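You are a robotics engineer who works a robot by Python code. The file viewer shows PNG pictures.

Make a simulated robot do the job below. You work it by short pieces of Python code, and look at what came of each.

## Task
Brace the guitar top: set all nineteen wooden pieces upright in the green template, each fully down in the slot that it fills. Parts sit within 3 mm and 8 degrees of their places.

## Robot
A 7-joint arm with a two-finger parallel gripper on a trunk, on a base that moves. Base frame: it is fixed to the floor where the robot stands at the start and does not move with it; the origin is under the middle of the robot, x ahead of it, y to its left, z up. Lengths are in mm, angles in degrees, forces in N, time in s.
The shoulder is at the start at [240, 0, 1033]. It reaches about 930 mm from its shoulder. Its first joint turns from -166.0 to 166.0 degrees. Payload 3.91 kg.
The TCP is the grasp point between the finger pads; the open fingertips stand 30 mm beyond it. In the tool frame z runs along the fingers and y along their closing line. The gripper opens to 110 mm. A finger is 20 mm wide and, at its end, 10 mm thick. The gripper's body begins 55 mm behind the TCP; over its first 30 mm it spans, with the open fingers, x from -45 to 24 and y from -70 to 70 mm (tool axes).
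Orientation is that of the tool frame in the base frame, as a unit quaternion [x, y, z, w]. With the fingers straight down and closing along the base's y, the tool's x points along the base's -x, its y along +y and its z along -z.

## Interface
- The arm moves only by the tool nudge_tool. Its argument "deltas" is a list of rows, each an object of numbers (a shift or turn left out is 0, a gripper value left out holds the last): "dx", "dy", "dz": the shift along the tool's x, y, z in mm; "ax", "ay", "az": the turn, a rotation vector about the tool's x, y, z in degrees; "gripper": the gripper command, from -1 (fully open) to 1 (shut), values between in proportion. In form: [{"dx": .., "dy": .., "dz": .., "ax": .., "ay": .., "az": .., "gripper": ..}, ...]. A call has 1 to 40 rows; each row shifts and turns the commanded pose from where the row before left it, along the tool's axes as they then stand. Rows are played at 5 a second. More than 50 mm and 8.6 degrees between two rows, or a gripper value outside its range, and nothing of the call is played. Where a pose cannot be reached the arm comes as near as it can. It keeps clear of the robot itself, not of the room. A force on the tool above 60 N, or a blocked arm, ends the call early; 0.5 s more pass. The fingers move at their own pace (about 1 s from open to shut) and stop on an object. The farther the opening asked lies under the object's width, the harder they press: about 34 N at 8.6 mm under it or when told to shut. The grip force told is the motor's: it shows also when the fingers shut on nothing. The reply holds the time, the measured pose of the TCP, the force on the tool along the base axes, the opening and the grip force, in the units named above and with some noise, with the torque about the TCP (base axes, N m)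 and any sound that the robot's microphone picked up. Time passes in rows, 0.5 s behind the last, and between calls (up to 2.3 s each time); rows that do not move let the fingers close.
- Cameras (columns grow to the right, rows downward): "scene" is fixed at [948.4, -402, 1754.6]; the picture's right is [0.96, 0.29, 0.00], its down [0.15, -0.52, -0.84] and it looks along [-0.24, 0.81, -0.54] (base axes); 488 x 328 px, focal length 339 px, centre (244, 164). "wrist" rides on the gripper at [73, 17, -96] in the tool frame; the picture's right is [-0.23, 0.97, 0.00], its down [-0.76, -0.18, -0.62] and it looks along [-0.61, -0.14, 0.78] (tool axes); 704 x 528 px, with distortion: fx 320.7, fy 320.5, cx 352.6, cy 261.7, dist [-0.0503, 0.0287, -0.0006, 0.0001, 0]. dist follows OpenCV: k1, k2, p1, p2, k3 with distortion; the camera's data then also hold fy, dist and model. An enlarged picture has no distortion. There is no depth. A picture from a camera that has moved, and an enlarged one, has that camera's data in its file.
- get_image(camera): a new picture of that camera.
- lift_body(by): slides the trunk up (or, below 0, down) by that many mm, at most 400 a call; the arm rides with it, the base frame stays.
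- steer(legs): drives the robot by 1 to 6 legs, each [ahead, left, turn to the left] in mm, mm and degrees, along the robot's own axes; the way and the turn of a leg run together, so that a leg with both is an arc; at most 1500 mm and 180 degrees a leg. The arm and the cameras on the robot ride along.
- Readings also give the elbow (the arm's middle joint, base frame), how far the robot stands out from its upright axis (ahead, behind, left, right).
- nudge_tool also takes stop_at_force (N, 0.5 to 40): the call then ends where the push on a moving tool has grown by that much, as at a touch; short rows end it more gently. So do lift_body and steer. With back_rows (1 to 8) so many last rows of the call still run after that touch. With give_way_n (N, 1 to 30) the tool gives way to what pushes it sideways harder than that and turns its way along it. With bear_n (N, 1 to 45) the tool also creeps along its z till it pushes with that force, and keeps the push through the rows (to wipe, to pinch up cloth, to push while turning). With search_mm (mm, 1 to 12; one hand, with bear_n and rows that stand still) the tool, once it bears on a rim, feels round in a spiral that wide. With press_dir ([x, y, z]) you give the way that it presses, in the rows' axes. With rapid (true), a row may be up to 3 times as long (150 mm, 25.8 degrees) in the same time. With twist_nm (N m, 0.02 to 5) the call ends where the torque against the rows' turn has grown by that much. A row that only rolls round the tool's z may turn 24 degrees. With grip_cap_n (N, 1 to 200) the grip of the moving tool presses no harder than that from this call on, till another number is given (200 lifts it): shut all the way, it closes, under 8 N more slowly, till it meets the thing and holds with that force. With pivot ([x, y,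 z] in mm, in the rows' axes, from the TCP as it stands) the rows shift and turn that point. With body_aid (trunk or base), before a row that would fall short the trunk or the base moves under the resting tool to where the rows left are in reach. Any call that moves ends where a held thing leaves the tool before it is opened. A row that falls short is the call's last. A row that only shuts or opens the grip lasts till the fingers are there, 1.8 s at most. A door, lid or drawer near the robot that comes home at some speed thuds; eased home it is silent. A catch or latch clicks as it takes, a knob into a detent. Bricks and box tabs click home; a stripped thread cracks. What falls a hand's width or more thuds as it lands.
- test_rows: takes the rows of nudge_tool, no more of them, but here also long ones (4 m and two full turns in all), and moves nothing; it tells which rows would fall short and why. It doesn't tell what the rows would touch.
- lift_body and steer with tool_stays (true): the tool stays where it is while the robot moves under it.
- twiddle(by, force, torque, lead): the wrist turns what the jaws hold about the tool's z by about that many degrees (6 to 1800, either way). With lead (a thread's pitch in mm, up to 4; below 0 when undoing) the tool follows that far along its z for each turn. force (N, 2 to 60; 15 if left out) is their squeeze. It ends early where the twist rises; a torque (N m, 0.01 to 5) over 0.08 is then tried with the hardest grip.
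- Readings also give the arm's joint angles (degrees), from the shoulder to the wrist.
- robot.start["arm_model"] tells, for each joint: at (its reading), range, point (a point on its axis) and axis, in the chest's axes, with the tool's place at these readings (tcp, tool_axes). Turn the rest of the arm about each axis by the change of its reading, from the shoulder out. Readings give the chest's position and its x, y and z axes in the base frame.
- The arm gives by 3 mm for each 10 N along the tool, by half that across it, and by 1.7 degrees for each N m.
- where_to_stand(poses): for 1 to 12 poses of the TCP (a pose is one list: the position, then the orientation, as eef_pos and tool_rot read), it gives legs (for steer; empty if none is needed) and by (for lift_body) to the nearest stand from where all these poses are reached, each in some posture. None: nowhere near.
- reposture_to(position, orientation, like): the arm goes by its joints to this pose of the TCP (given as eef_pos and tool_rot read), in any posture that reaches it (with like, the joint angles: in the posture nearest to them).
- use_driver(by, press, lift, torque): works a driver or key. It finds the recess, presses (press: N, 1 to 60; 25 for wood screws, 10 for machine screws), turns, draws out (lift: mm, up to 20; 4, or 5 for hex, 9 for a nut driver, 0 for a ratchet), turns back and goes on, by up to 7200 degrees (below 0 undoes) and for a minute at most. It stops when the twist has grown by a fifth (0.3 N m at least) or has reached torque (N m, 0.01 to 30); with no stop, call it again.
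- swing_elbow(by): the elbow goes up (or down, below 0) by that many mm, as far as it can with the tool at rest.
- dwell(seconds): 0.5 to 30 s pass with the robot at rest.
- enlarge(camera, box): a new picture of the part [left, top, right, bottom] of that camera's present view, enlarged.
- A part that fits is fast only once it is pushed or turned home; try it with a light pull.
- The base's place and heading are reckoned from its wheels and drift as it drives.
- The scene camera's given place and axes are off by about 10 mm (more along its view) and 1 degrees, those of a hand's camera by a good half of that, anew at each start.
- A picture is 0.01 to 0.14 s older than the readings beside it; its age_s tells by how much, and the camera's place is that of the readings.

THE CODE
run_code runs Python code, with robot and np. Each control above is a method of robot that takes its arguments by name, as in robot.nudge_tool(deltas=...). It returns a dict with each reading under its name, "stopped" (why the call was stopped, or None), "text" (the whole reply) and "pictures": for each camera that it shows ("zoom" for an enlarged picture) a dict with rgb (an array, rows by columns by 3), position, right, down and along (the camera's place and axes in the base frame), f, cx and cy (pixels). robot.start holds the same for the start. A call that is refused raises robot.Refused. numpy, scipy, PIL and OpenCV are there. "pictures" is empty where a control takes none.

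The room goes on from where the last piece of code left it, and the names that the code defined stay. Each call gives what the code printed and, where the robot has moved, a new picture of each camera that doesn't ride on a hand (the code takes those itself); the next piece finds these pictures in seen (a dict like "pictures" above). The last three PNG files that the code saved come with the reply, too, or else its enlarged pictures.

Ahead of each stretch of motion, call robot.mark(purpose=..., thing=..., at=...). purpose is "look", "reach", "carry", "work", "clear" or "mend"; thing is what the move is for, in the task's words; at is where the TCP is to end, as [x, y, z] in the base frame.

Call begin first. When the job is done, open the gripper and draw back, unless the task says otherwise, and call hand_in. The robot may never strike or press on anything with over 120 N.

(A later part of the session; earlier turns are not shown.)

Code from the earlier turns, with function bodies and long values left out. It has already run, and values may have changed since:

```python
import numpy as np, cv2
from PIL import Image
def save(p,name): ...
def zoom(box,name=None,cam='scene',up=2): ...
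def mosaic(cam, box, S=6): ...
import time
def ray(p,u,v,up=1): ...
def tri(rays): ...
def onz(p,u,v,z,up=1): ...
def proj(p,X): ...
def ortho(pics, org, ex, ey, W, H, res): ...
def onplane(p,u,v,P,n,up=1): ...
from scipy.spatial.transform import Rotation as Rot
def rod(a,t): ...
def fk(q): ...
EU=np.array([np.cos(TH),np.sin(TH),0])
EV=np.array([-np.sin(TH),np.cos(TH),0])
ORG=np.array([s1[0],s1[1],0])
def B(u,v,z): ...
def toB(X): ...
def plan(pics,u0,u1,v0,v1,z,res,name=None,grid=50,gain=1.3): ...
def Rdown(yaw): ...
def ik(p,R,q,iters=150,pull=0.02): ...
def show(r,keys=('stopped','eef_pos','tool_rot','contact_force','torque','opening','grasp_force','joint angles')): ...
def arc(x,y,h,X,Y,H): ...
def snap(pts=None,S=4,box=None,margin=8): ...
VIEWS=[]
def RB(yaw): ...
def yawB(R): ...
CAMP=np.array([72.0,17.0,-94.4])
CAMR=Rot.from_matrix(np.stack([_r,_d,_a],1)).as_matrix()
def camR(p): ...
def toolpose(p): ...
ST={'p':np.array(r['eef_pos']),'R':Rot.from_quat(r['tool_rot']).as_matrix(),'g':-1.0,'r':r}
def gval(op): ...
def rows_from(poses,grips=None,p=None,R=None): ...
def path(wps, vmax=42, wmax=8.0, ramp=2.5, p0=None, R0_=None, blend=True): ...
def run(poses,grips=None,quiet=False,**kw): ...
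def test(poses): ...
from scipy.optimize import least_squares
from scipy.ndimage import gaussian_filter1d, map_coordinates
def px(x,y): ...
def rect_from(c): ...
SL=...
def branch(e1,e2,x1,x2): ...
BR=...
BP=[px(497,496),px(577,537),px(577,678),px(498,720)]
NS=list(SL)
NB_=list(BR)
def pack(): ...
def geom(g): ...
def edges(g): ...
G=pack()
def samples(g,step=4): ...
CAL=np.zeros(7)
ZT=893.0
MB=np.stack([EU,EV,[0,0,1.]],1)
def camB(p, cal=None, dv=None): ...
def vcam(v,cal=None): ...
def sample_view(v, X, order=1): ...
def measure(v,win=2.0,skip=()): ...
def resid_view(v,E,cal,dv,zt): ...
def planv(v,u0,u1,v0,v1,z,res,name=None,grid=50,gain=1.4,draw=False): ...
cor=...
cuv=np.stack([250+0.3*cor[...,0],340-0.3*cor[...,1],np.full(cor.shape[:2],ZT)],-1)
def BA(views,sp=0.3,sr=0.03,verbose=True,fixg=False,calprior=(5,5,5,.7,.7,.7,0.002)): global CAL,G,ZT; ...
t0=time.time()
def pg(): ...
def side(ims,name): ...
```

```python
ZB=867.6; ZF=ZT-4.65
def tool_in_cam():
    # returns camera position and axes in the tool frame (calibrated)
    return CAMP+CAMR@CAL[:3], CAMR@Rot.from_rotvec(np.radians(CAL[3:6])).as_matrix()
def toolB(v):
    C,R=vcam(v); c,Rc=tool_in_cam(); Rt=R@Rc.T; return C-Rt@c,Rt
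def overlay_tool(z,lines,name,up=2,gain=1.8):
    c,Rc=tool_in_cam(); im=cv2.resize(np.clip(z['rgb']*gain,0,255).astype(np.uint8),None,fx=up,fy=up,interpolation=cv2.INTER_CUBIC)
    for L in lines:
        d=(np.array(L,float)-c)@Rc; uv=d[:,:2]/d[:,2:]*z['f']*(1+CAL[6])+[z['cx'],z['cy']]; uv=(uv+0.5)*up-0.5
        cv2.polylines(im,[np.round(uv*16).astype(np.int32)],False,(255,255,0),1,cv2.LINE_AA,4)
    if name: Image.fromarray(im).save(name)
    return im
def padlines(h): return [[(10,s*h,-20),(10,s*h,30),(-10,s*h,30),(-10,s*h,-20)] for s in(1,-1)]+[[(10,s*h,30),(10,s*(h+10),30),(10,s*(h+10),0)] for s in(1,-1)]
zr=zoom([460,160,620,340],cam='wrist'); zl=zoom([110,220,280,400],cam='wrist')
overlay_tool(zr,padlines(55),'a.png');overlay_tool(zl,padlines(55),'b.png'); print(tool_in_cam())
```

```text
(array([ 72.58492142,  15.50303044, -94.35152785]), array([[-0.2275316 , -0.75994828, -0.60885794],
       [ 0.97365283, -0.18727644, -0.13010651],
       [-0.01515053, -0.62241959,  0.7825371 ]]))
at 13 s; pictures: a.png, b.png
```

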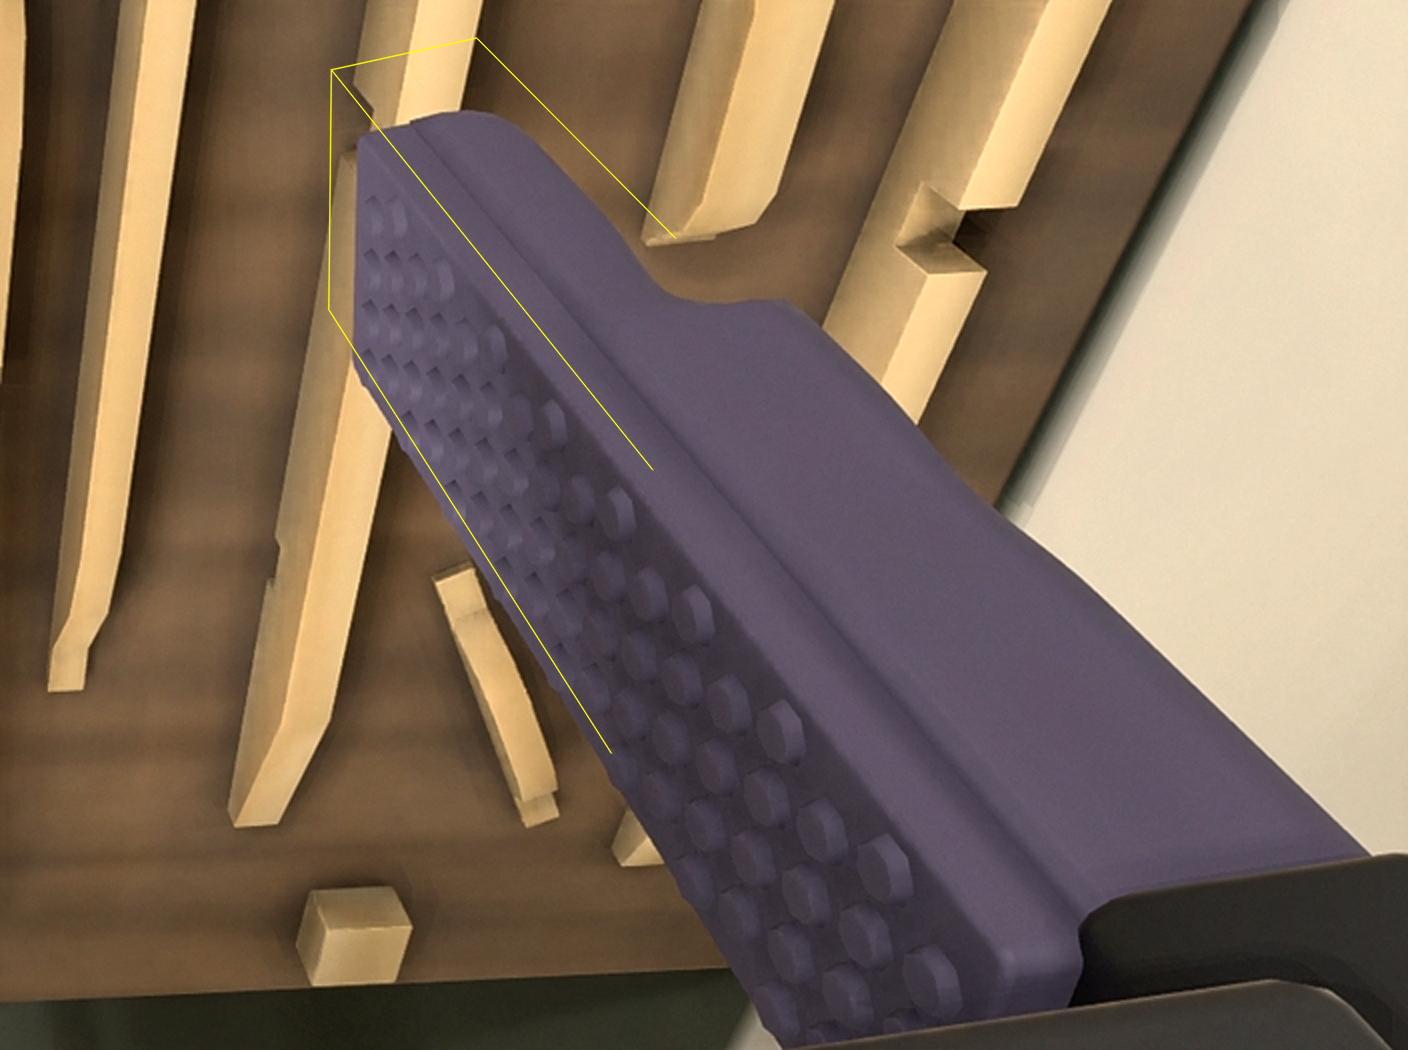

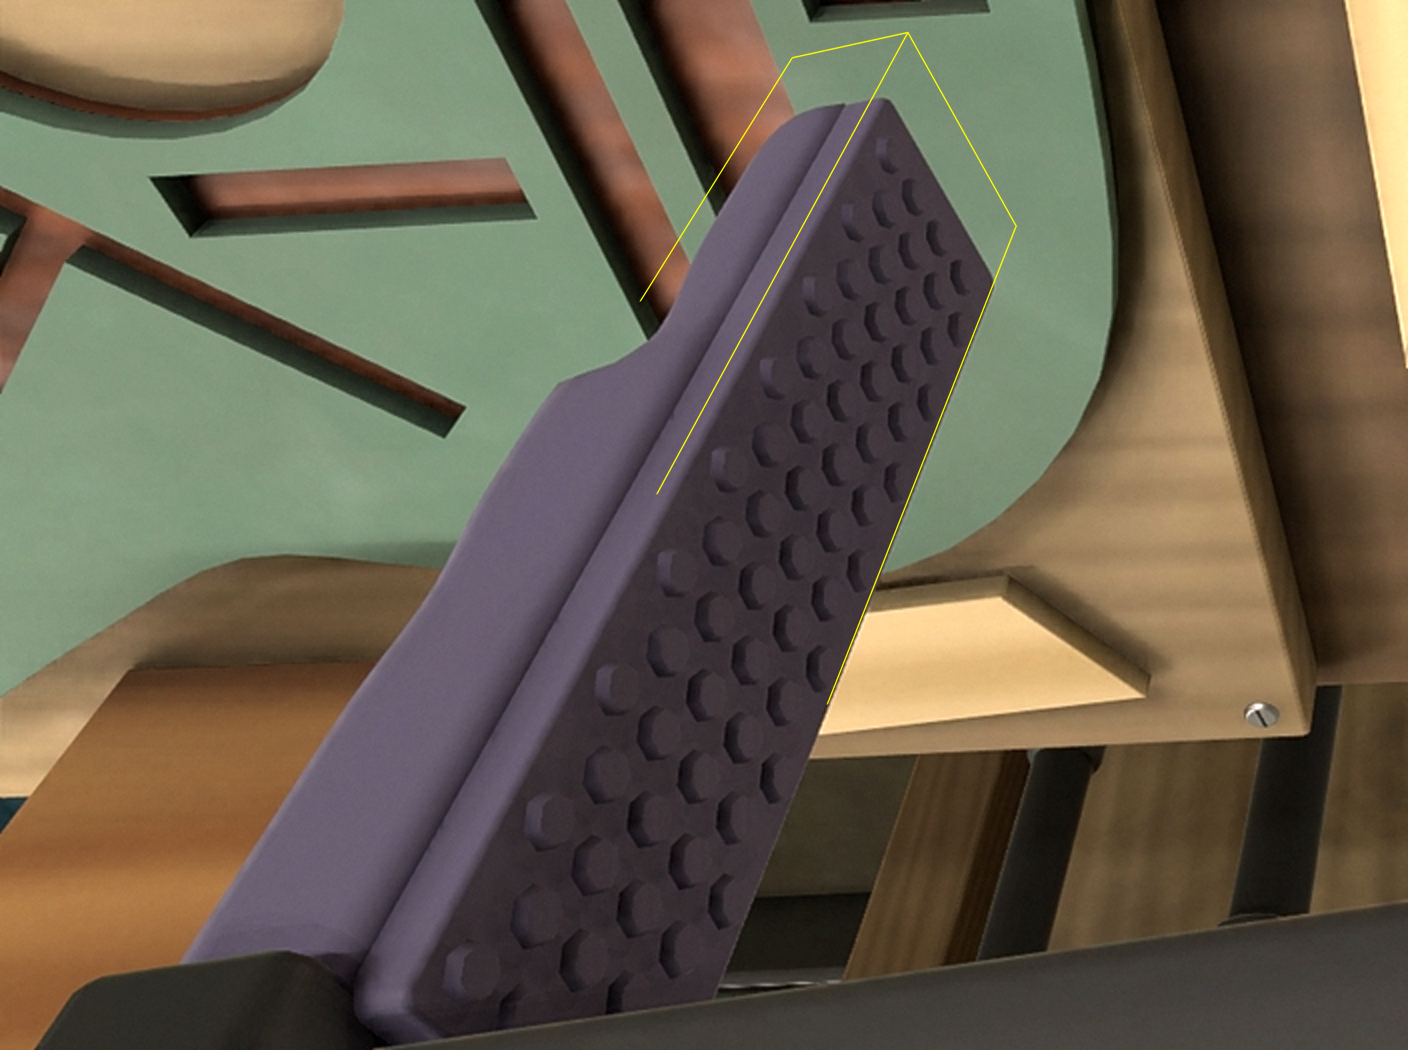

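```python
c0,Rc=tool_in_cam()
obsF=[(zr,(359,135),(10,1)),(zr,(352,363),(-10,1)),(zl,(886,92),(10,-1)),(zl,(995,282),(-10,-1))]
for h in (55,55.5):
    def f(c):
        o=[]
        for z,uv,(x,s) in obsF:
            d=(np.array([x*c[3],s*h,30])-c[:3])@Rc; p=d[:2]/d[2]*z['f']*(1+CAL[6])+[z['cx'],z['cy']]; o+=list((p+0.5)*2-0.5-uv)
        return np.array(o)
    s=least_squares(f,np.r_[c0,1]); print(h,s.x.round(2),s.fun.round(1))
```

```text
55 [ 73.66  15.84 -87.54   0.95] [-1.6 -4.3  0.6 -0.5  0.9  4.8  0.2  0.5]
55.5 [ 74.33  15.98 -88.61   0.96] [-1.6 -4.3  0.6 -0.5  0.9  4.8  0.2  0.5]
at 13 s; pictures: none, as the robot has not moved
```

```python
OBSF=[(z,uv,(x,s),55.0) for z,uv,(x,s) in obsF]
FP=np.array([0.3,0.96])
def BA(views,sp=(.5,.5,.7),sr=0.04,verbose=True,fixg=False,calprior=(6,6,6,.7,.7,.7,0.001)):
    global G,CAL,ZT,FP,ZB,ZF
    vs=[v for v in views if len(v.get('obs',[]))>5]; ng=len(G); G0=G.copy(); dzb=ZB-ZT
    o=5*len(NS); gw=np.full(ng,1/30.); 
    for i in range(len(NB_)): gw[o+5*i+3]=10
    if fixg: gw[:]=50
    def f(x):
        g=x[:ng];cal=x[ng:ng+7];zt=x[ng+7];E=edges(g);out=[]; fp=x[-2:]
        for i,v in enumerate(vs):
            dv=x[ng+8+6*i:ng+14+6*i]; rr=resid_view(v,E,cal,dv,zt)/(0.03+v['obs'][:,3]/5000)
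            out+= [np.sign(rr)*np.sqrt(2*np.log1p(rr**2/2))*0.5, dv[:3]/np.array(sp),dv[3:]/sr]
        c=CAMP+CAMR@cal[:3]; Rc=CAMR@Rot.from_rotvec(np.radians(cal[3:6])).as_matrix()
        for z,uv,(xx,s),h in OBSF:
            d=(np.array([xx*fp[1],s*(h+fp[0]),30])-c)@Rc; p=d[:2]/d[2]*z['f']*(1+cal[6])+[z['cx'],z['cy']]
            out.append(((p+0.5)*2-0.5-uv)/(2*z['f'])*d[2]/0.15)
        return np.concatenate(out+[(g-G0)*gw,cal/np.array(calprior),[(zt-890)/20,(fp[0]-0.3)/0.4,(fp[1]-0.97)/0.05]])
    x0=np.r_[G,CAL,ZT,np.concatenate([v.get('dv',np.zeros(6)) for v in vs]),FP]
    s=least_squares(f,x0,x_scale='jac',max_nfev=60); x=s.x
    G=x[:ng].copy();CAL=x[ng:ng+7].copy();ZT=x[ng+7];FP=x[-2:].copy(); ZB=ZT+dzb; ZF=ZT-4.65
    for i,v in enumerate(vs):
        v['dv']=x[ng+8+6*i:ng+14+6*i].copy()
        rr=resid_view(v,edges(G),CAL,v['dv'],ZT)
        if verbose: print(i,len(rr),'mad',np.median(np.abs(rr)).round(3),'dv',v['dv'].round(2))
    cov=np.linalg.pinv(s.jac.T@s.jac); sd=np.sqrt(np.diag(cov))
    print('CAL',CAL.round(3),'sd',sd[ng:ng+7].round(3),'ZT',round(ZT,2),sd[ng+7].round(2),'FP',FP.round(2),'cam in tool',tool_in_cam()[0].round(2))
np.set_printoptions(suppress=True,linewidth=200)
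BA(VIEWS); pg(); print(ZB,ZF)
planv(VIEWS[2],520,850,-20,320,ZB+2,0.25,'a.png',grid=20);
planv(VIEWS[1],520,850,100,440,ZB+2,0.25,'b.png',grid=20);
```

```text
0 1097 mad 0.016 dv [-0.14  0.02 -0.47 -0.03 -0.02 -0.02]
1 427 mad 0.011 dv [ 0.4  -0.33  1.19 -0.01  0.01  0.02]
2 412 mad 0.016 dv [-0.25  0.31 -0.72 -0.01 -0.04 -0.02]
CAL [-1.813 -5.264  3.903  0.055  0.728  0.343  0.   ] sd [0.172 0.141 0.877 0.03  0.056 0.058 0.001] ZT 885.12 0.69 FP [0.25 0.96] cam in tool [ 74.05  15.63 -88.06]
tail [ 13.67 199.52  90.21  77.1   17.23]
cleatA [ 65.57 199.73 135.14  19.25  19.24]
cleatB [162.28 200.1  135.13  19.23  19.24]
X1 [243.4  168.68  45.21 390.32  10.25]
X2 [251.99 223.37 135.21 365.4   10.26]
shN [385.56 257.83   0.2   57.15  12.27]
shS [385.98 144.07   0.2   57.15  12.28]
trans [428.68 201.07  90.21 230.81  13.26]
pop [452.63 201.17  90.21 170.96  19.25]
neck [483.58 201.33  90.2   59.12  27.25]
toneL [ 48.28 263.96 -44.8  198.08   8.29]
toneS [ 55.75 158.17 -44.8  119.32   8.3 ]
fSm [215.69  41.53 135.21  64.59   8.22]
fSl [274.16  74.91 135.25  82.1    8.23]
fSs [297.13 102.49  45.19  49.16   8.32]
fNs [296.51 298.83 -44.81  48.69   8.28]
fNl [ 273.24  326.19 -134.79   83.05    8.23]
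fNm [ 213.74  356.79 -135.16   64.29    9.67]
[[189.4  251.19]
 [225.65 232.6 ]
 [225.89 168.01]
 [189.79 149.26]]
860.2650441815008 880.4727555012963
at 13 s; pictures: a.png, b.png
```

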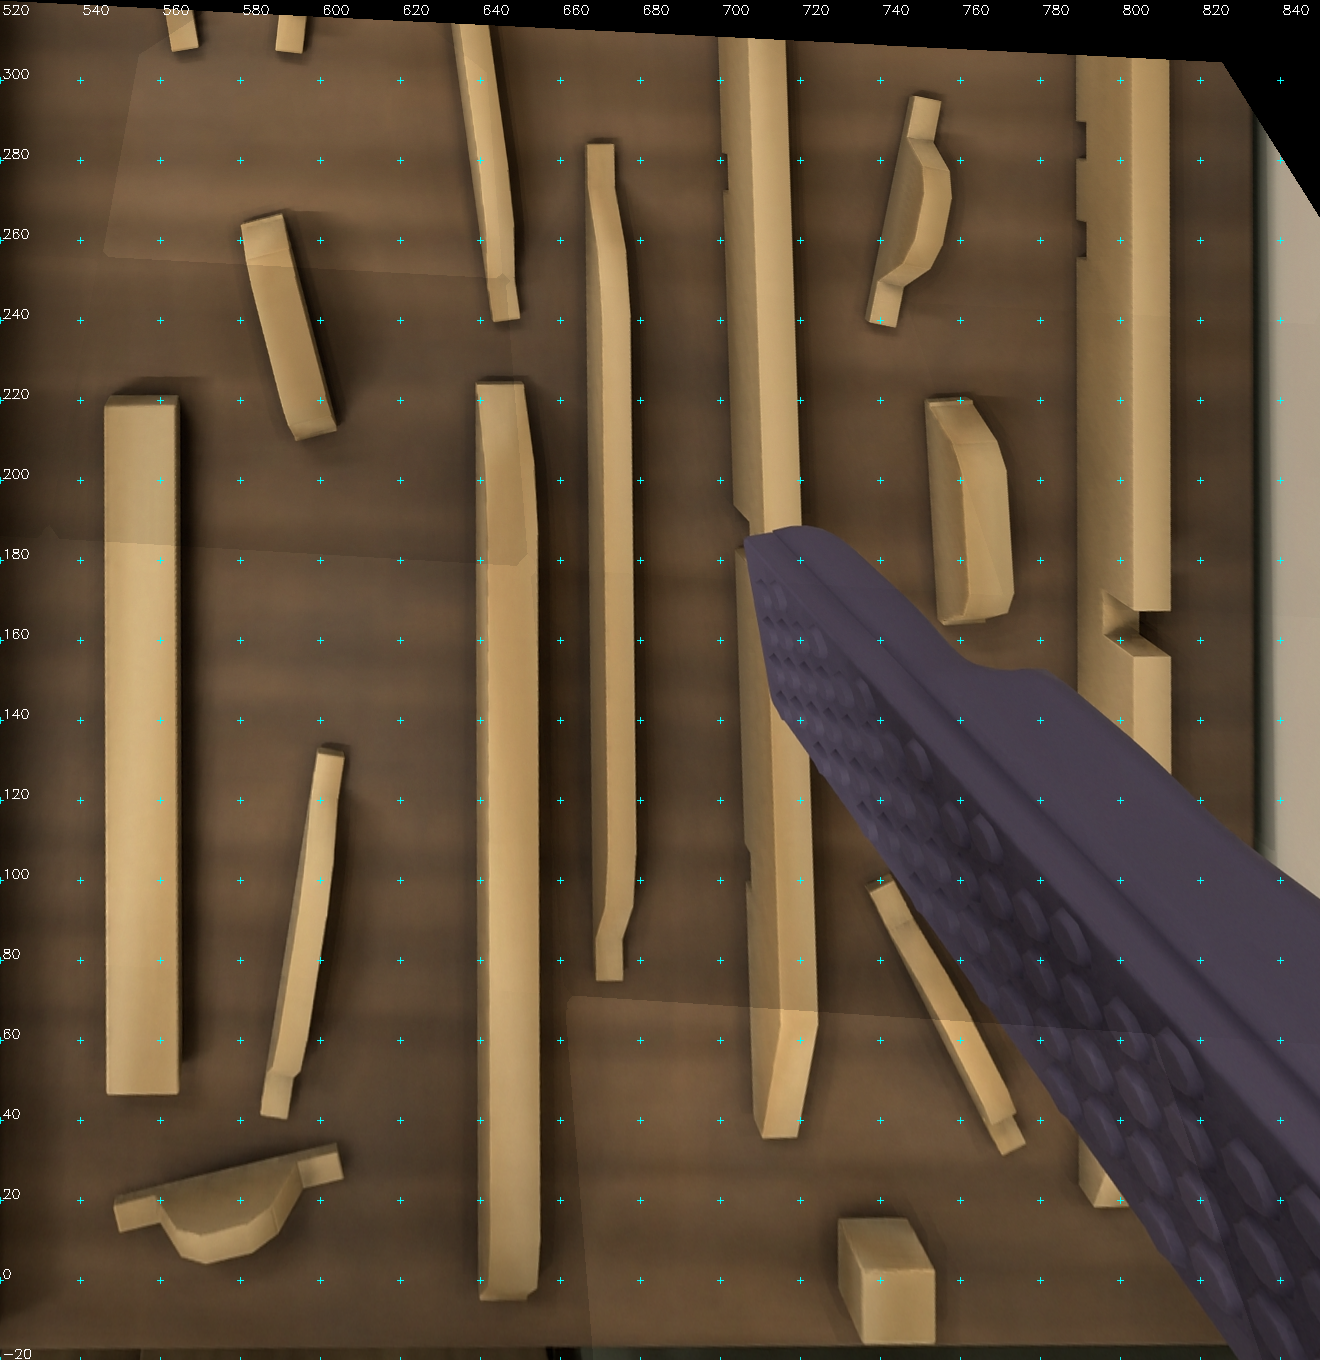

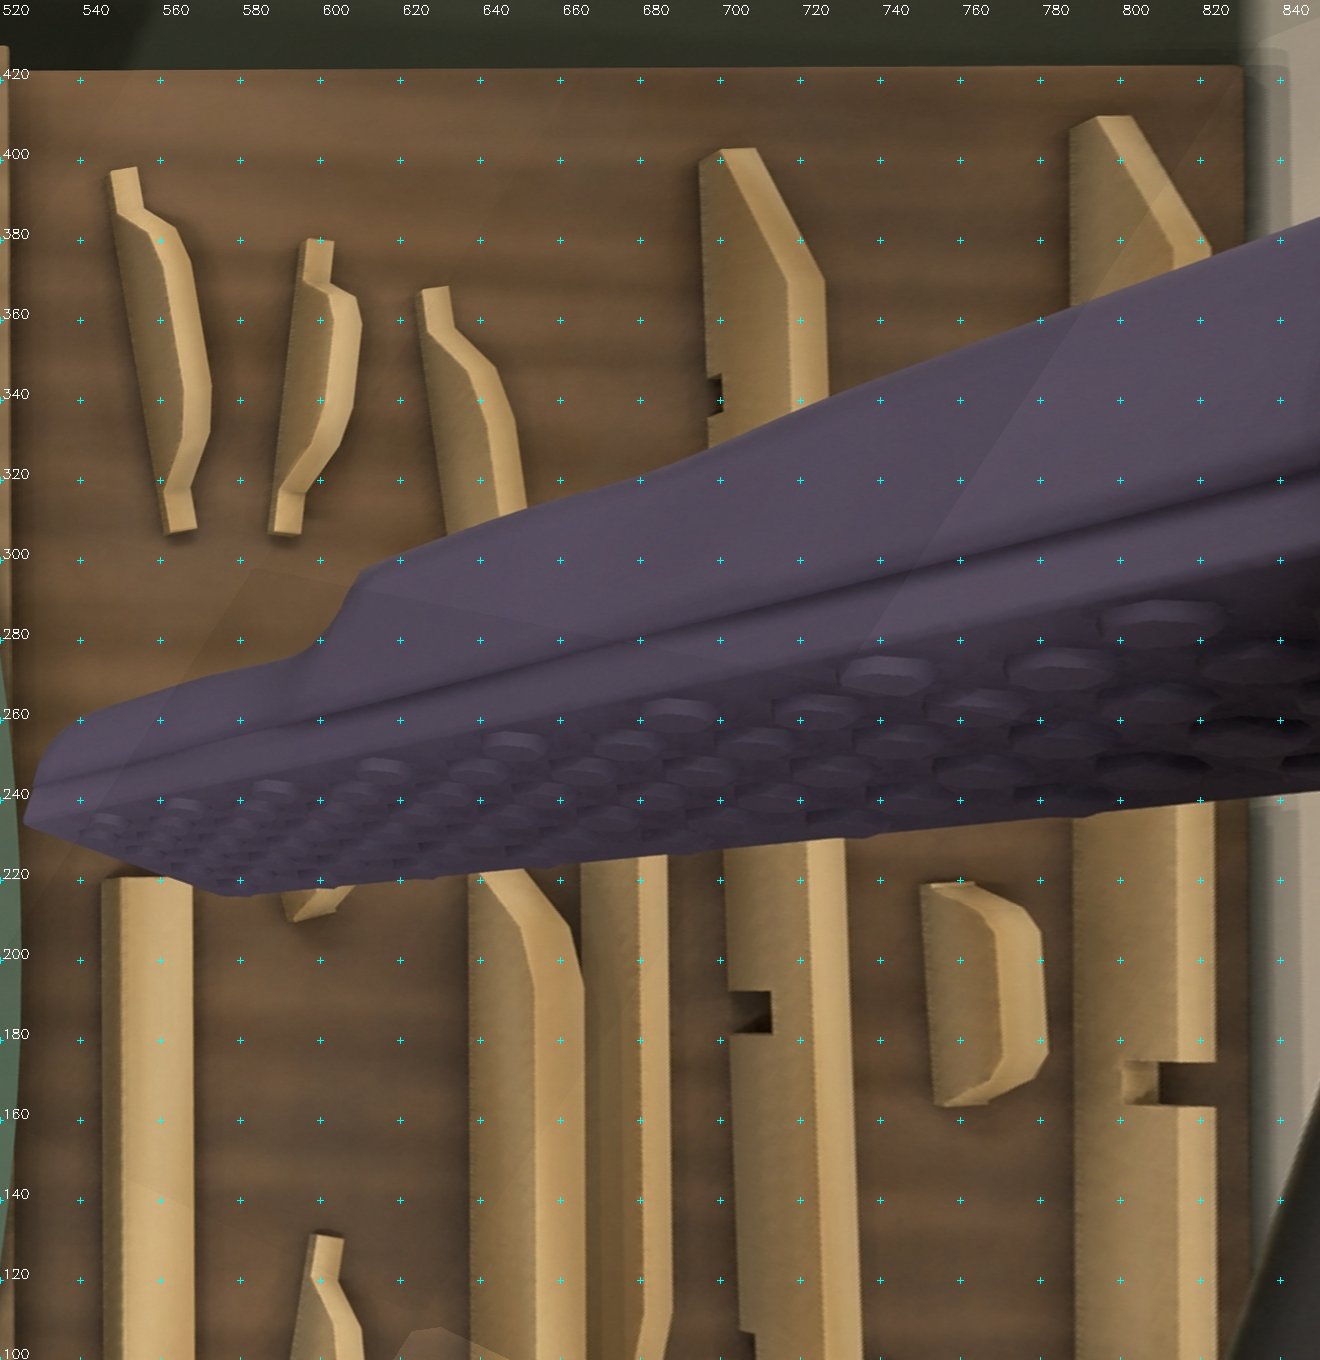

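```python
PC={ # u,v,angle,L,W
'S1':[592.25,237.9,104.2,55.5,10.65],'S2':[759.25,192.1,93.6,55.5,10.65],'POP':[555.7,136,90.2,169.3,17.65],
'F4':[595.6,86.1,81.1,91.6,6.65],'F5':[577.1,22.1,13.5,57.6,6.65],'F3':[746.1,267.1,78.7,57.6,6.65],'F6':[756.9,65.5,116.7,73.8,6.65],
'T1':[671.25,179.5,90.6,209,6.65],'TR':[645.6,109.5,90.2,229.2,11.65],'T2':[637.75,304.1,98,129.3,6.65],'F1':[558.4,352.7,99.4,91.6,6.65],'F2':[596.1,343.3,83.5,73.8,6.65],
'X1':[794.3,215,90.2,388.7,8.65],'X2':[706.7,220,91.9,363.8,8.65]}
def sidev(v,k,res=0.2,sgn=1,H=26,z0=None,ext=6):
    u,w,a,L,W=PC[k][:5]; e=np.array([np.cos(np.radians(a)),np.sin(np.radians(a)),0]); n=np.array([-e[1],e[0],0]); z0=ZB if z0 is None else z0
    ss,hh=np.meshgrid(np.arange(-L/2-ext,L/2+ext,res),np.arange(H,-3,-res))
    X=np.array([u,w,z0])+n*sgn*W/2+ss[...,None]*e+hh[...,None]*np.array([0,0,1.])
    im=np.ascontiguousarray(np.clip(np.nan_to_num(sample_view(v,X))*1.6,0,255).astype(np.uint8))
    for s in np.arange(0,L+1,10):
        for h in range(0,int(H),5): cv2.drawMarker(im,(int(round((s+ext)/res)),int(round((H-h)/res))),(0,255,255),cv2.MARKER_CROSS,3,1)
    cv2.putText(im,k,(2,14),0,0.5,(255,255,255),1); return im
def stack(ims,name):
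    w=max(i.shape[1] for i in ims); ims=[np.pad(i,((0,4),(0,w-i.shape[1]),(0,0))) for i in ims]
    Image.fromarray(np.concatenate(ims,0)).save(name)
stack([sidev(VIEWS[1],k,0.1,H=20) for k in ['S2','F4','F2','T2']]+[sidev(VIEWS[2],'F5',0.1,H=20)],'a.png')
stack([sidev(VIEWS[1],k,0.27) for k in ['POP','TR','T1','X1','X2']]+[sidev(VIEWS[2],k,0.27) for k in ['T1','X1','X2']],'b.png')
```

```text
at 13 s; pictures: a.png, b.png
```

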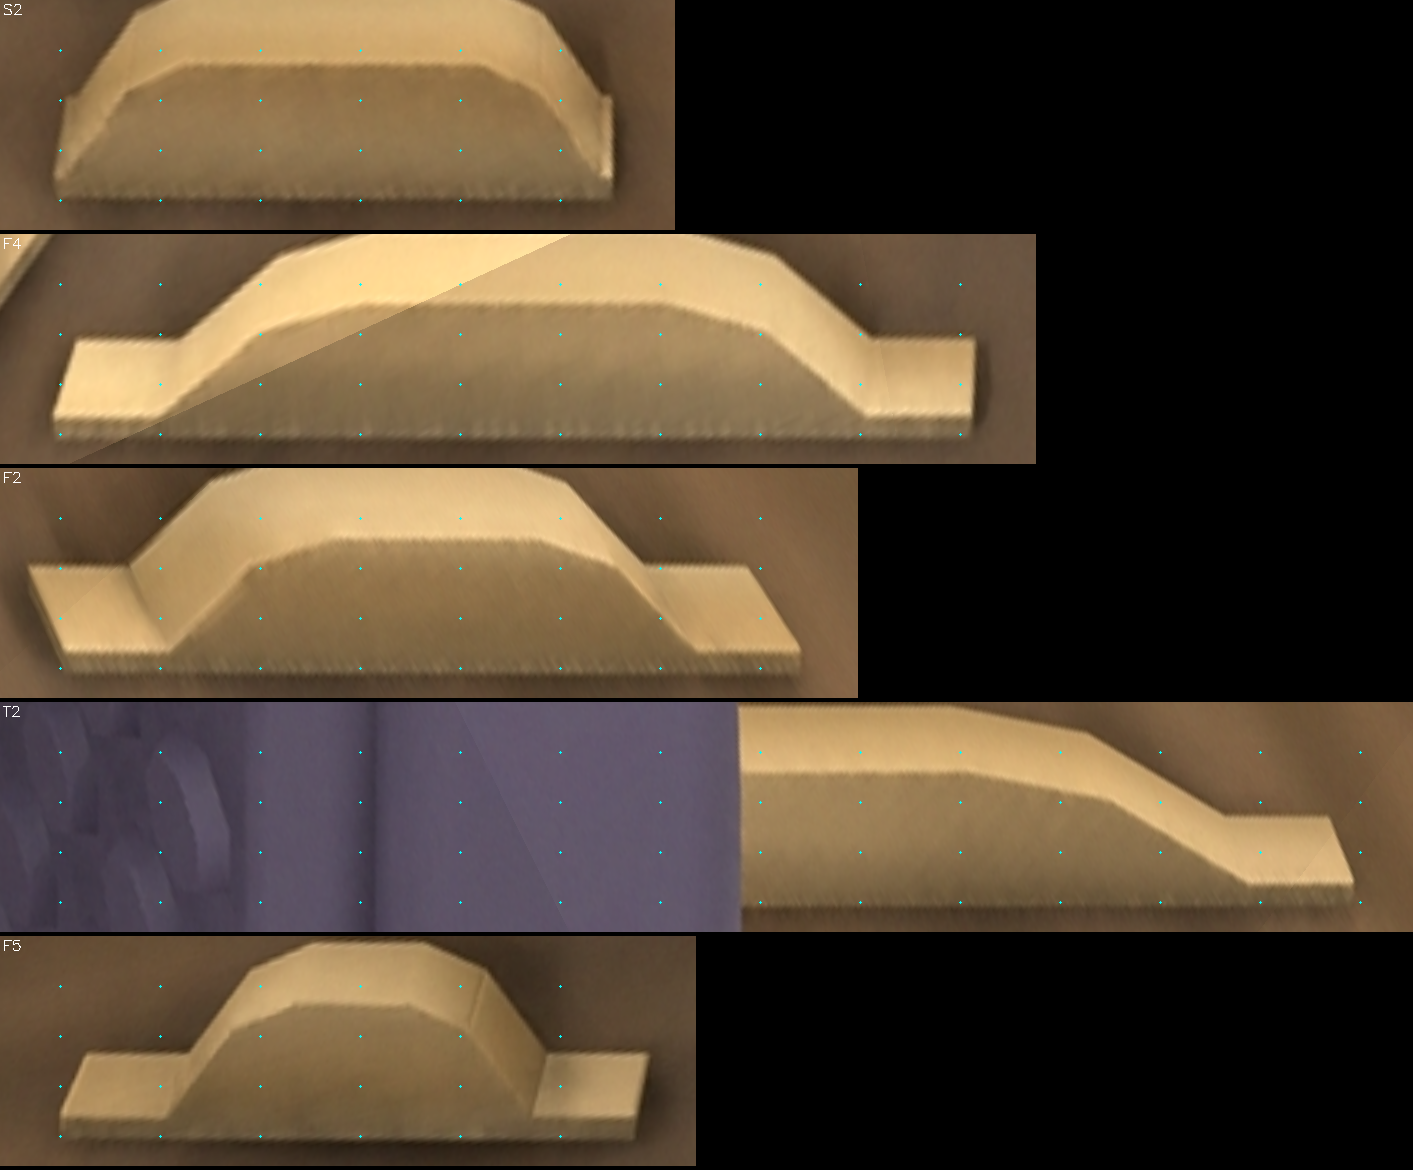

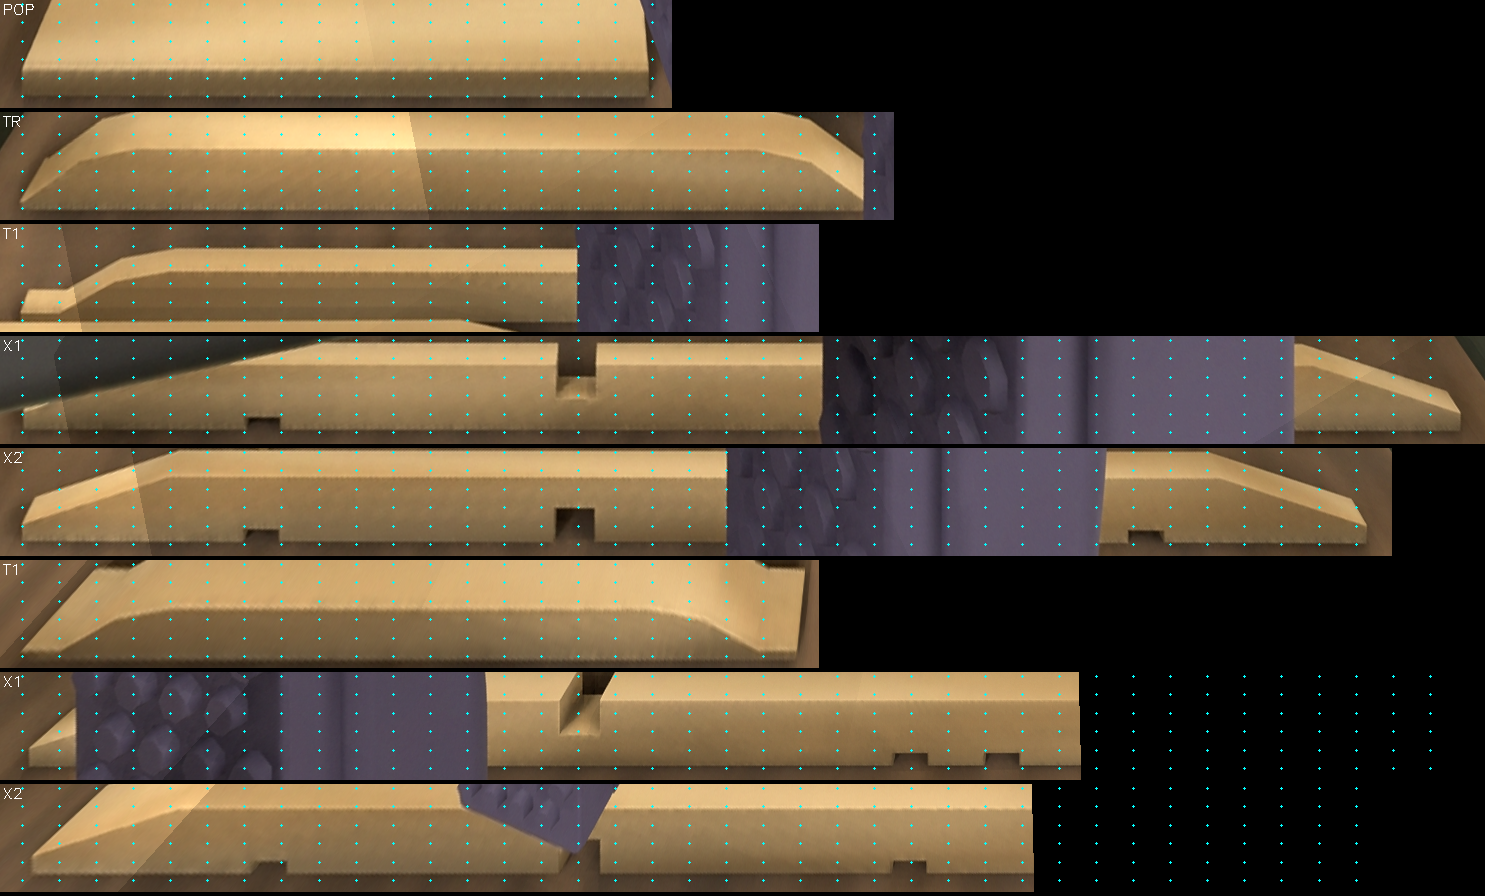

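```python
def prof(k):
    L=PC[k][3]
    def sc(tab,ramp,H,h0=2.0): return np.array([(0,h0),(tab,h0),(tab+ramp/2,h0+0.75*(H-h0)),(tab+ramp,H)])
    if k[0]=='F': P=sc(10.4,0.22*L,13.3)
    elif k in('T1','T2'): P=sc(10.4,min(30,0.22*L),13.3)
    elif k[0]=='S': P=sc(1,0.22*L,13.4)
    elif k=='TR': P=sc(1,30,16.3)
    elif k[0]=='X': P=np.array([(0,4.5),(40,17.5)])
    else: P=np.array([(0,HT[k]),(1,HT[k])])
    return lambda s: np.interp(L/2-np.abs(s),P[:,0],P[:,1])
HT={'POP':7.0}
def model_pts(k,step=2.5):
    L,W=PC[k][3:5]; h=prof(k); P=[];N=[];T=[];K=[]
    for s in np.linspace(-L/2+1.5,L/2-1.5,int((L-3)/step)+1):
        sl=(h(s+0.3)-h(s-0.3))/0.6
        for sg in(1,-1): P.append((s,sg*W/2,h(s)));N.append((0,sg,0));T.append((1,0,sl));K.append(0 if sg>0 else 1)
    for sg in(1,-1):
        for t in np.linspace(-W/2+1.2,W/2-1.2,6): P.append((sg*L/2,t,h(L/2)));N.append((sg,0,0));T.append((0,1,0));K.append(2 if sg>0 else 3)
    return np.array(P,float),np.array(N,float),np.array(T,float),np.array(K)
def Rz(a): return Rot.from_euler('z',a,degrees=True).as_matrix()
def piece_obs(v,k,o,Rp,win):
    P,N,T,K=MODEL[k] if k in MODEL else model_pts(k)
    Pw=o+P@Rp.T;Nw=N@Rp.T;Tw=T@Rp.T; C,R=vcam(v)
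    ds=0.04; s=np.arange(-win-0.5,win+0.5,ds); tt=np.linspace(-0.5,0.5,5)
    X=Pw[:,None,None]+Nw[:,None,None]*s[None,:,None,None]+Tw[:,None,None]*tt[None,None,:,None]
    col=sample_view(v,X).mean(2); out=[]
    for i in range(len(P)):
        c=col[i]
        if np.isnan(c).any(): continue
        dist=np.linalg.norm(Pw[i]-C); sig=max(1.2,dist/1500/ds*0.7)
        lum=c[:,0]*0.6+c[:,1]*0.4
        gr=-gaussian_filter1d(lum,sig,order=1); ga=np.abs(gr)
        thr=max(0.35*ga.max(),6/(2.5*sig)); m=int(3*sig)+1
        pk=[j for j in range(m,len(s)-m) if ga[j]>=thr and ga[j]>=ga[j-1] and ga[j]>ga[j+1]]
        if not pk: continue
        j=pk[0] if K[i]<2 else min(pk,key=lambda j:-gr[j]*np.exp(-0.5*(s[j]/(win*0.8))**2))
        a=c[j-m];b_=c[j+m]
        if not(a[0]>a[1]*1.05 and a[1]>a[2]*1.1): continue
        if b_[2]>b_[1]*1.05: continue
        off=s[j]+ds*0.5*(ga[j-1]-ga[j+1])/(ga[j-1]-2*ga[j]+ga[j+1])
        d=Pw[i]+Nw[i]*off-C; out.append((i,*(d/np.linalg.norm(d))))
    return np.array(out).reshape(-1,4),(P,N,T,K),C
MODEL={}
def fit_piece(vs,k,o,Rp,wins=(1.5,0.6),free=(1,1,0,0,0,1),dims=False,verbose=True,prior=(3,3,1,1,1,3)):
    # o: centre of the underside (bench frame), Rp: piece axes. free: shift along, across, up; roll, pitch, yaw
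    if isinstance(vs,dict): vs=[vs]
    o=np.array(o,float); fr=np.array(list(free)+[dims,dims],bool); dd=np.zeros(2)
    for win in wins:
        OB=[piece_obs(v,k,o,Rp,win) for v in vs]
        def res(x):
            y=np.zeros(8);y[fr]=x; oo=o+Rp@y[:3]; RR=Rp@Rot.from_rotvec(np.radians(y[3:6])).as_matrix(); out=[]
            for ob,(P,N,T,K),C in OB:
                i=ob[:,0].astype(int); d=ob[:,1:]@RR; c=RR.T@(C-oo)
                up=np.cross(N[i],T[i]); t=((P[i]-c)*up).sum(1)/(d*up).sum(1); X=c+d*t[:,None]
                out.append(((X-P[i])*N[i]).sum(1)-np.where(K[i]<2,y[7],y[6])/2)
            return np.concatenate(out)
        pr=np.array(list(prior)+[1,1.])[fr]
        def f(x):
            r_=res(x)/0.12; return np.r_[np.sign(r_)*np.sqrt(2*np.log1p(r_**2/2)),x/pr]
        s0=least_squares(lambda x:np.r_[res(x)/0.3,x/pr],np.zeros(fr.sum()),loss='soft_l1')
        s=least_squares(f,s0.x); y=np.zeros(8);y[fr]=s.x; rr=res(s.x); KK=np.concatenate([m[3][ob[:,0].astype(int)] for ob,m,C in OB])
        o=o+Rp@y[:3]; Rp=Rp@Rot.from_rotvec(np.radians(y[3:6])).as_matrix()
    if verbose: print(k,'o',o.round(2),'yaw %.2f'%np.degrees(np.arctan2(Rp[1,0],Rp[0,0])),'tilt',np.degrees(Rp[2,:2]).round(2),'inl',[(int((np.abs(rr[KK==j])<0.25).sum()),int((KK==j).sum()),round(float(np.median(rr[KK==j])),2) if (KK==j).any() else None) for j in range(4)],'dL,dW',y[6:].round(2) if dims else '')
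    return o,Rp
POSE={}
for k in PC:
    POSE[k]=fit_piece(VIEWS[1:3],k,[PC[k][0],PC[k][1],ZB],Rz(PC[k][2]),free=(1,1,1,0,0,1),dims=True)
```

```text
S1 o [592.1  238.15 860.28] yaw 104.31 tilt [0. 0.] inl [(25, 25, 0.0), (24, 24, -0.0), (6, 6, 0.01), (12, 12, -0.02)] dL,dW [0.38 0.13]
S2 o [759.09 192.04 860.6 ] yaw 93.39 tilt [0. 0.] inl [(32, 32, 0.0), (28, 30, -0.01), (7, 12, -0.04), (6, 6, 0.0)] dL,dW [0.   0.17]
POP o [555.87 135.67 860.16] yaw 90.27 tilt [0. 0.] inl [(134, 134, 0.0), (114, 133, 0.02), (9, 9, 0.02), (6, 12, -0.22)] dL,dW [ 0.21 -0.  ]
F4 o [595.45  85.58 860.22] yaw 80.98 tilt [0. 0.] inl [(66, 71, -0.01), (69, 72, 0.0), (8, 12, 0.08), (6, 12, -0.27)] dL,dW [0.38 0.23]
F5 o [577.22  21.09 859.89] yaw 13.39 tilt [0. 0.] inl [(20, 21, -0.02), (21, 42, -0.2), (12, 12, -0.05), (12, 12, 0.03)] dL,dW [0.3 0.2]
F3 o [746.02 267.25 860.68] yaw 78.55 tilt [0. 0.] inl [(22, 22, -0.0), (22, 22, -0.0), (6, 6, 0.01), (6, 6, -0.01)] dL,dW [0.09 0.11]
F6 o [756.74  65.83 860.52] yaw 116.79 tilt [0. 0.] inl [(42, 45, -0.01), (44, 45, 0.01), (6, 6, -0.0), (6, 6, -0.01)] dL,dW [-0.22  0.21]
T1 o [671.13 179.57 860.42] yaw 90.63 tilt [0. 0.] inl [(137, 143, -0.01), (136, 138, -0.01), (6, 6, 0.01), (6, 7, -0.0)] dL,dW [0.03 0.19]
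TR o [645.4  109.11 860.33] yaw 90.21 tilt [0. 0.] inl [(170, 175, -0.0), (166, 169, -0.02), (6, 6, 0.0), (2, 3, 0.03)] dL,dW [0.61 0.21]
T2 o [637.84 304.19 859.96] yaw 97.82 tilt [0. 0.] inl [(52, 53, -0.01), (53, 53, 0.01), (6, 6, -0.02), (6, 6, 0.02)] dL,dW [0.38 0.26]
F1 o [558.62 352.92 859.85] yaw 99.47 tilt [0. 0.] inl [(40, 40, -0.01), (39, 39, -0.0), (6, 6, 0.0), (12, 12, -0.01)] dL,dW [0.21 0.21]
F2 o [596.26 343.74 859.85] yaw 83.46 tilt [0. 0.] inl [(30, 30, -0.01), (32, 32, 0.0), (6, 6, 0.04), (12, 12, -0.01)] dL,dW [0.03 0.24]
X1 o [794.55 214.6  860.92] yaw 90.20 tilt [0. 0.] inl [(118, 123, -0.0), (80, 81, 0.0), (0, 0, None), (0, 0, None)] dL,dW [0.   0.12]
X2 o [707.54 219.37 860.36] yaw 91.93 tilt [0. 0.] inl [(175, 185, -0.01), (148, 164, 0.0), (6, 6, 0.03), (6, 6, -0.03)] dL,dW [0.37 0.21]
at 13 s; pictures: none, as the robot has not moved
```

```python
for k in PC:
    PC[k][4]+=0.2
for k,L in dict(S1=55.75,S2=55.75,POP=169.55,F4=91.8,F1=91.8,F5=57.75,F3=57.75,F6=73.8,F2=73.8,T1=209.1,T2=129.6,TR=229.4,X1=388.9,X2=364.0).items(): PC[k][3]=L
def Rtool(yaw):
    c,s=np.cos(np.radians(yaw)),np.sin(np.radians(yaw)); x=np.array([c,s,0]);z=np.array([0,0,-1.]);return np.stack([x,np.cross(z,x),z],1)
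def W_(p,R): return (ORG+MB@np.asarray(p,float),MB@R)      # bench pose -> base pose
def yawof(R): return np.degrees(np.arctan2(R[1,0],R[0,0]))
def rebase(v,say=True):
    p,R=toolB(v); pw,Rw=W_(p,R)
    if say: print('  tool',p.round(2),'yaw %.2f'%yawof(R),'vs cmd',(MB.T@(pw-ST['p'])).round(2),np.degrees(Rot.from_matrix(MB.T@Rw@ST['R'].T@MB).as_rotvec()).round(2),'dv',np.round(v.get('dv',0),2))
    ST['p'],ST['R']=pw,Rw
def mark(purpose,thing,p): robot.mark(purpose=purpose,thing=thing,at=[float(x) for x in B(*p)])
rebase(VIEWS[2])
o,Rp=POSE['S1']
ps=path([W_([o[0],o[1],ZB+30+26],Rtool(yawof(Rp)))])
r=run(ps,grips=[gval(25)]*len(ps))
v=snap(box=[0,0,520,390],S=5); v['r']=r; v['dv']=VIEWS[2]['dv'].copy(); VIEWS.append(v); save(v['base'],'a.png')
print(len(measure(v,1.5)))
zf=zoom([250,180,450,360],cam='wrist'); overlay_tool(zf,padlines(r['opening']/2+FP[0]),'b.png')
fit_piece(v,'S1',o,Rp,free=(1,1,1,0,0,1)); print(toolB(v)[0])
```

```text
tool [ 592.    234.24 1034.19] yaw 100.07 vs cmd [-0.    2.24 -0.81] [ 0.22 -0.13  0.07] dv [-0.25  0.31 -0.72 -0.01 -0.04 -0.02]
n=6 t=14.8 stop=None B=[592.6 237.2 917.4] yaw=104.4 err=[ 0.5 -1.   1.1] rerr=[-0.46 -0.15  0.06] F=[0.3, -0.5, -0.1] op=24.6 gf=0.1 q=[21.8, 103.4, -91.2, 86.6, -76.4, 90.0, 4.9] elb=[ 675. -113. 1114.] chestz=1033.5
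197
S1 o [590.49 238.75 858.08] yaw 104.31 tilt [0. 0.] inl [(20, 21, -0.03), (21, 22, -0.05), (6, 6, 0.02), (0, 6, -0.4)] dL,dW 
[589.80327287 239.23833351 916.62061036]
at 15 s; pictures: scene, a.png, b.png
```

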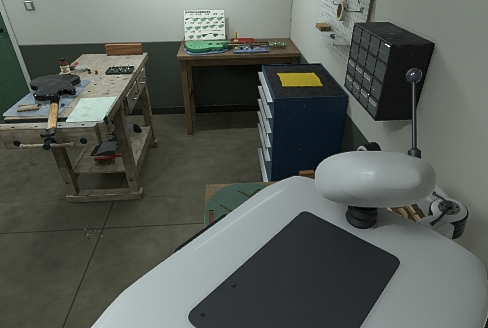

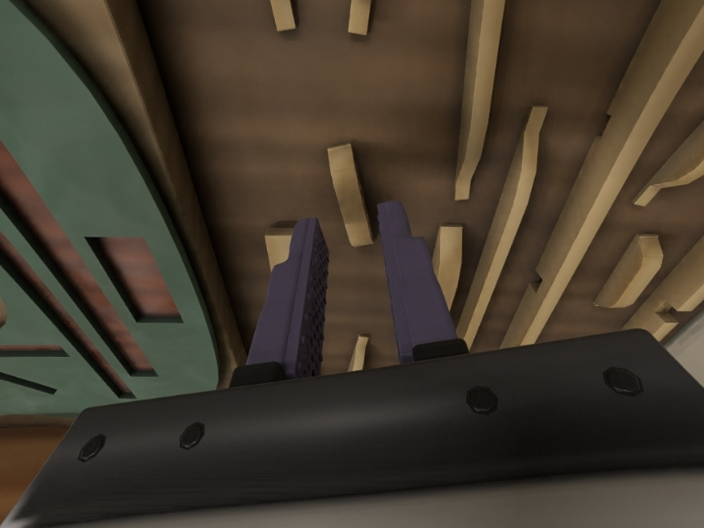

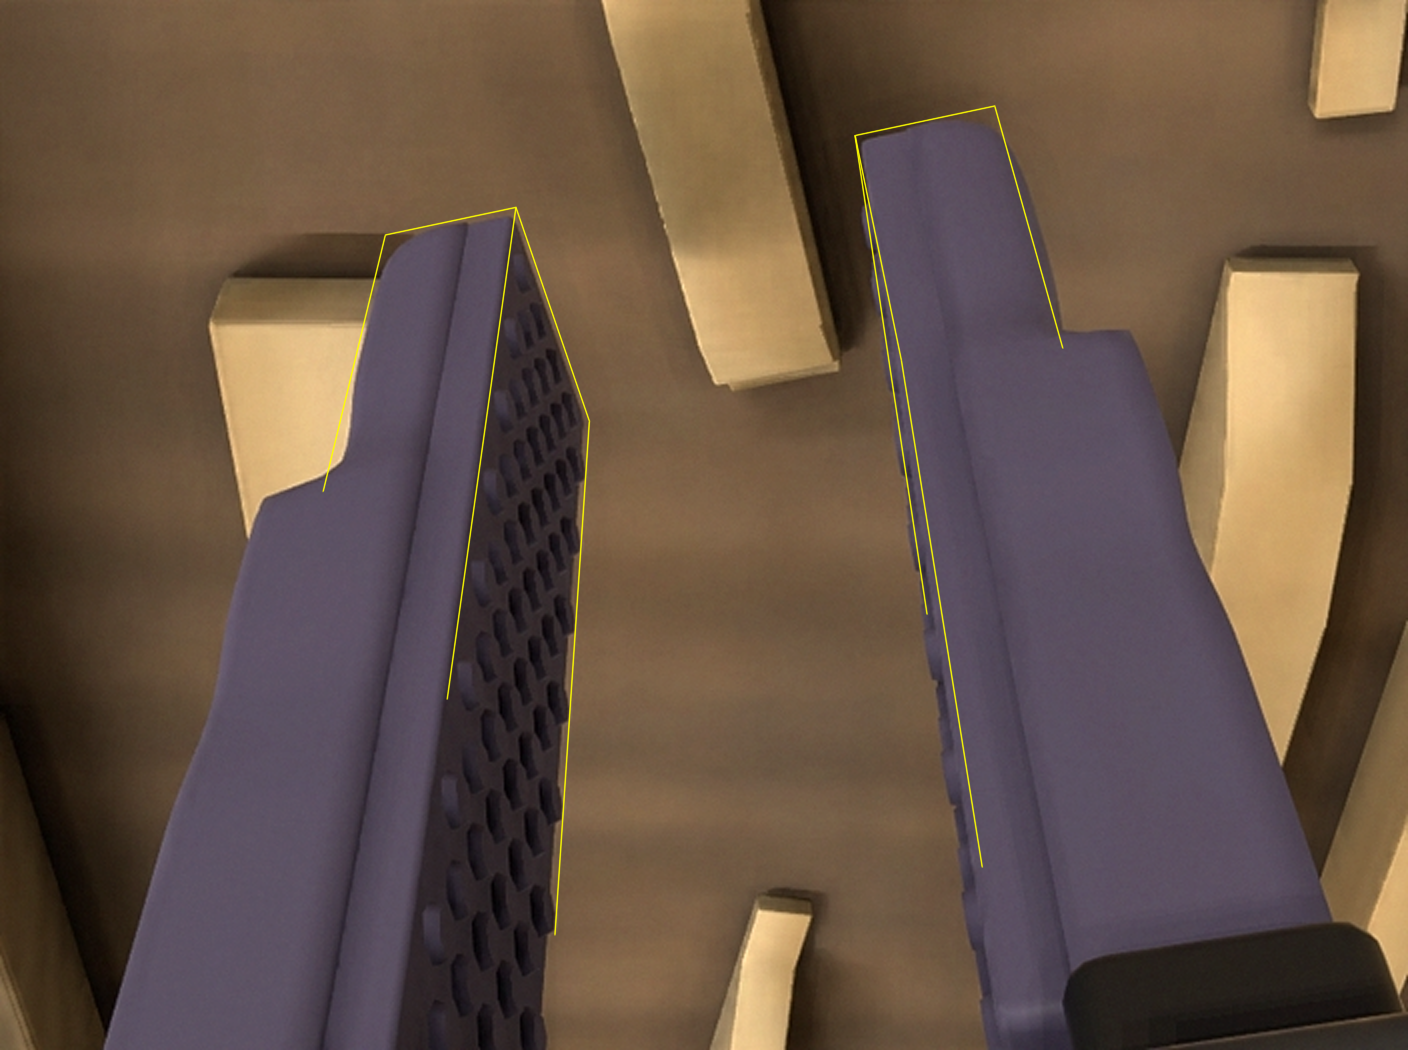

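```python
def rob(r_): return np.sign(r_)*np.sqrt(2*np.log1p(r_**2/2))
FILLED=set()
def localize(v,pieces=(),wins=(2.5,1.2,0.6),sp=1.5,sr=0.15,skip=None,verbose=True):
    v.setdefault('dv',np.zeros(6)); E=edges(G); skip=FILLED if skip is None else skip
    for win in wins:
        measure(v,win,skip=skip); OB=[]
        for k in pieces:
            ob,m,C=piece_obs(v,k,*POSE[k],min(win,2.5)); _,R=vcam(v)
            if len(ob): OB.append((k,ob[:,0].astype(int),ob[:,1:]@R,m))
        def res(dv):
            out=[resid_view(v,E,CAL,dv,ZT)]; C,R=camB(v['base'],CAL,dv)
            for k,i,dc,(P,N,T,K) in OB:
                oo,RR=POSE[k]; d=dc@R.T@RR; c=RR.T@(C-oo); up=np.cross(N[i],T[i]); t=((P[i]-c)*up).sum(1)/(d*up).sum(1)
                out.append(((c+d*t[:,None]-P[i])*N[i]).sum(1))
            return out
        w=np.r_[np.full(len(v['obs']),1/0.12),np.full(sum(len(x[1]) for x in OB),1/0.3)]
        pr=np.r_[[sp]*3,[sr]*3]
        s=least_squares(lambda x:np.r_[np.concatenate(res(x))/0.3,x/pr],v['dv'],loss='soft_l1')
        s=least_squares(lambda x:np.r_[rob(np.concatenate(res(x))*w),x/pr],s.x); v['dv']=s.x
    rr=res(v['dv']); sd=np.sqrt(np.diag(np.linalg.inv(s.jac.T@s.jac))); v['sd']=sd
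    if verbose: print('  loc dv',v['dv'].round(2),'sd',sd.round(2),'inl',[(int((np.abs(x)<0.25).sum()),len(x)) for x in rr],'mad',np.median(np.abs(np.concatenate(rr))).round(3))
v['dv']=VIEWS[2]['dv']+np.r_[1.6,-0.6,2.2,0,0,0]
localize(v); print(toolB(v)[0]); fit_piece(v,'S1',*POSE['S1'],free=(1,1,1,0,0,1))
localize(v,['S1','T2','F1','F2','TR','POP']); print(toolB(v)[0]); fit_piece(v,'S1',*POSE['S1'],free=(1,1,1,0,0,1))
BA(VIEWS,sp=(1,1,1),sr=0.1)
```

```text
loc dv [ 1.19 -0.89 -0.15  0.04 -0.03 -0.02] sd [0.09 0.12 0.12 0.02 0.02 0.02] inl [(208, 208)] mad 0.018
[591.2222096  238.11860832 917.12133489]
S1 o [591.99 238.3  860.49] yaw 104.29 tilt [0. 0.] inl [(20, 21, -0.08), (18, 22, -0.15), (6, 6, 0.05), (6, 6, -0.2)] dL,dW 
  loc dv [ 1.29 -0.86  0.01  0.05 -0.05 -0.03] sd [0.06 0.06 0.03 0.02 0.01 0.01] inl [(208, 208), (51, 55), (67, 67), (12, 12), (12, 13), (29, 35), (5, 14)] mad 0.03
[591.32607741 238.17033941 917.26298394]
S1 o [592.1  238.3  860.44] yaw 104.29 tilt [0. 0.] inl [(20, 21, -0.08), (19, 22, -0.14), (6, 6, 0.05), (6, 6, -0.13)] dL,dW 
0 1097 mad 0.017 dv [-0.21  0.2  -0.55 -0.03 -0.04 -0.02]
1 427 mad 0.012 dv [ 0.38 -0.3   1.26  0.    0.05  0.03]
2 412 mad 0.014 dv [-0.82  0.7  -0.64 -0.05 -0.05 -0.  ]
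3 208 mad 0.011 dv [ 0.66 -0.6  -0.06  0.01 -0.02 -0.01]
CAL [-1.909 -5.21   3.868  0.074  0.767  0.313 -0.   ] sd [0.229 0.181 0.926 0.053 0.078 0.064 0.001] ZT 885.39 0.89 FP [0.27 0.96] cam in tool [ 74.05  15.53 -88.12]
at 15 s; pictures: none, as the robot has not moved
```

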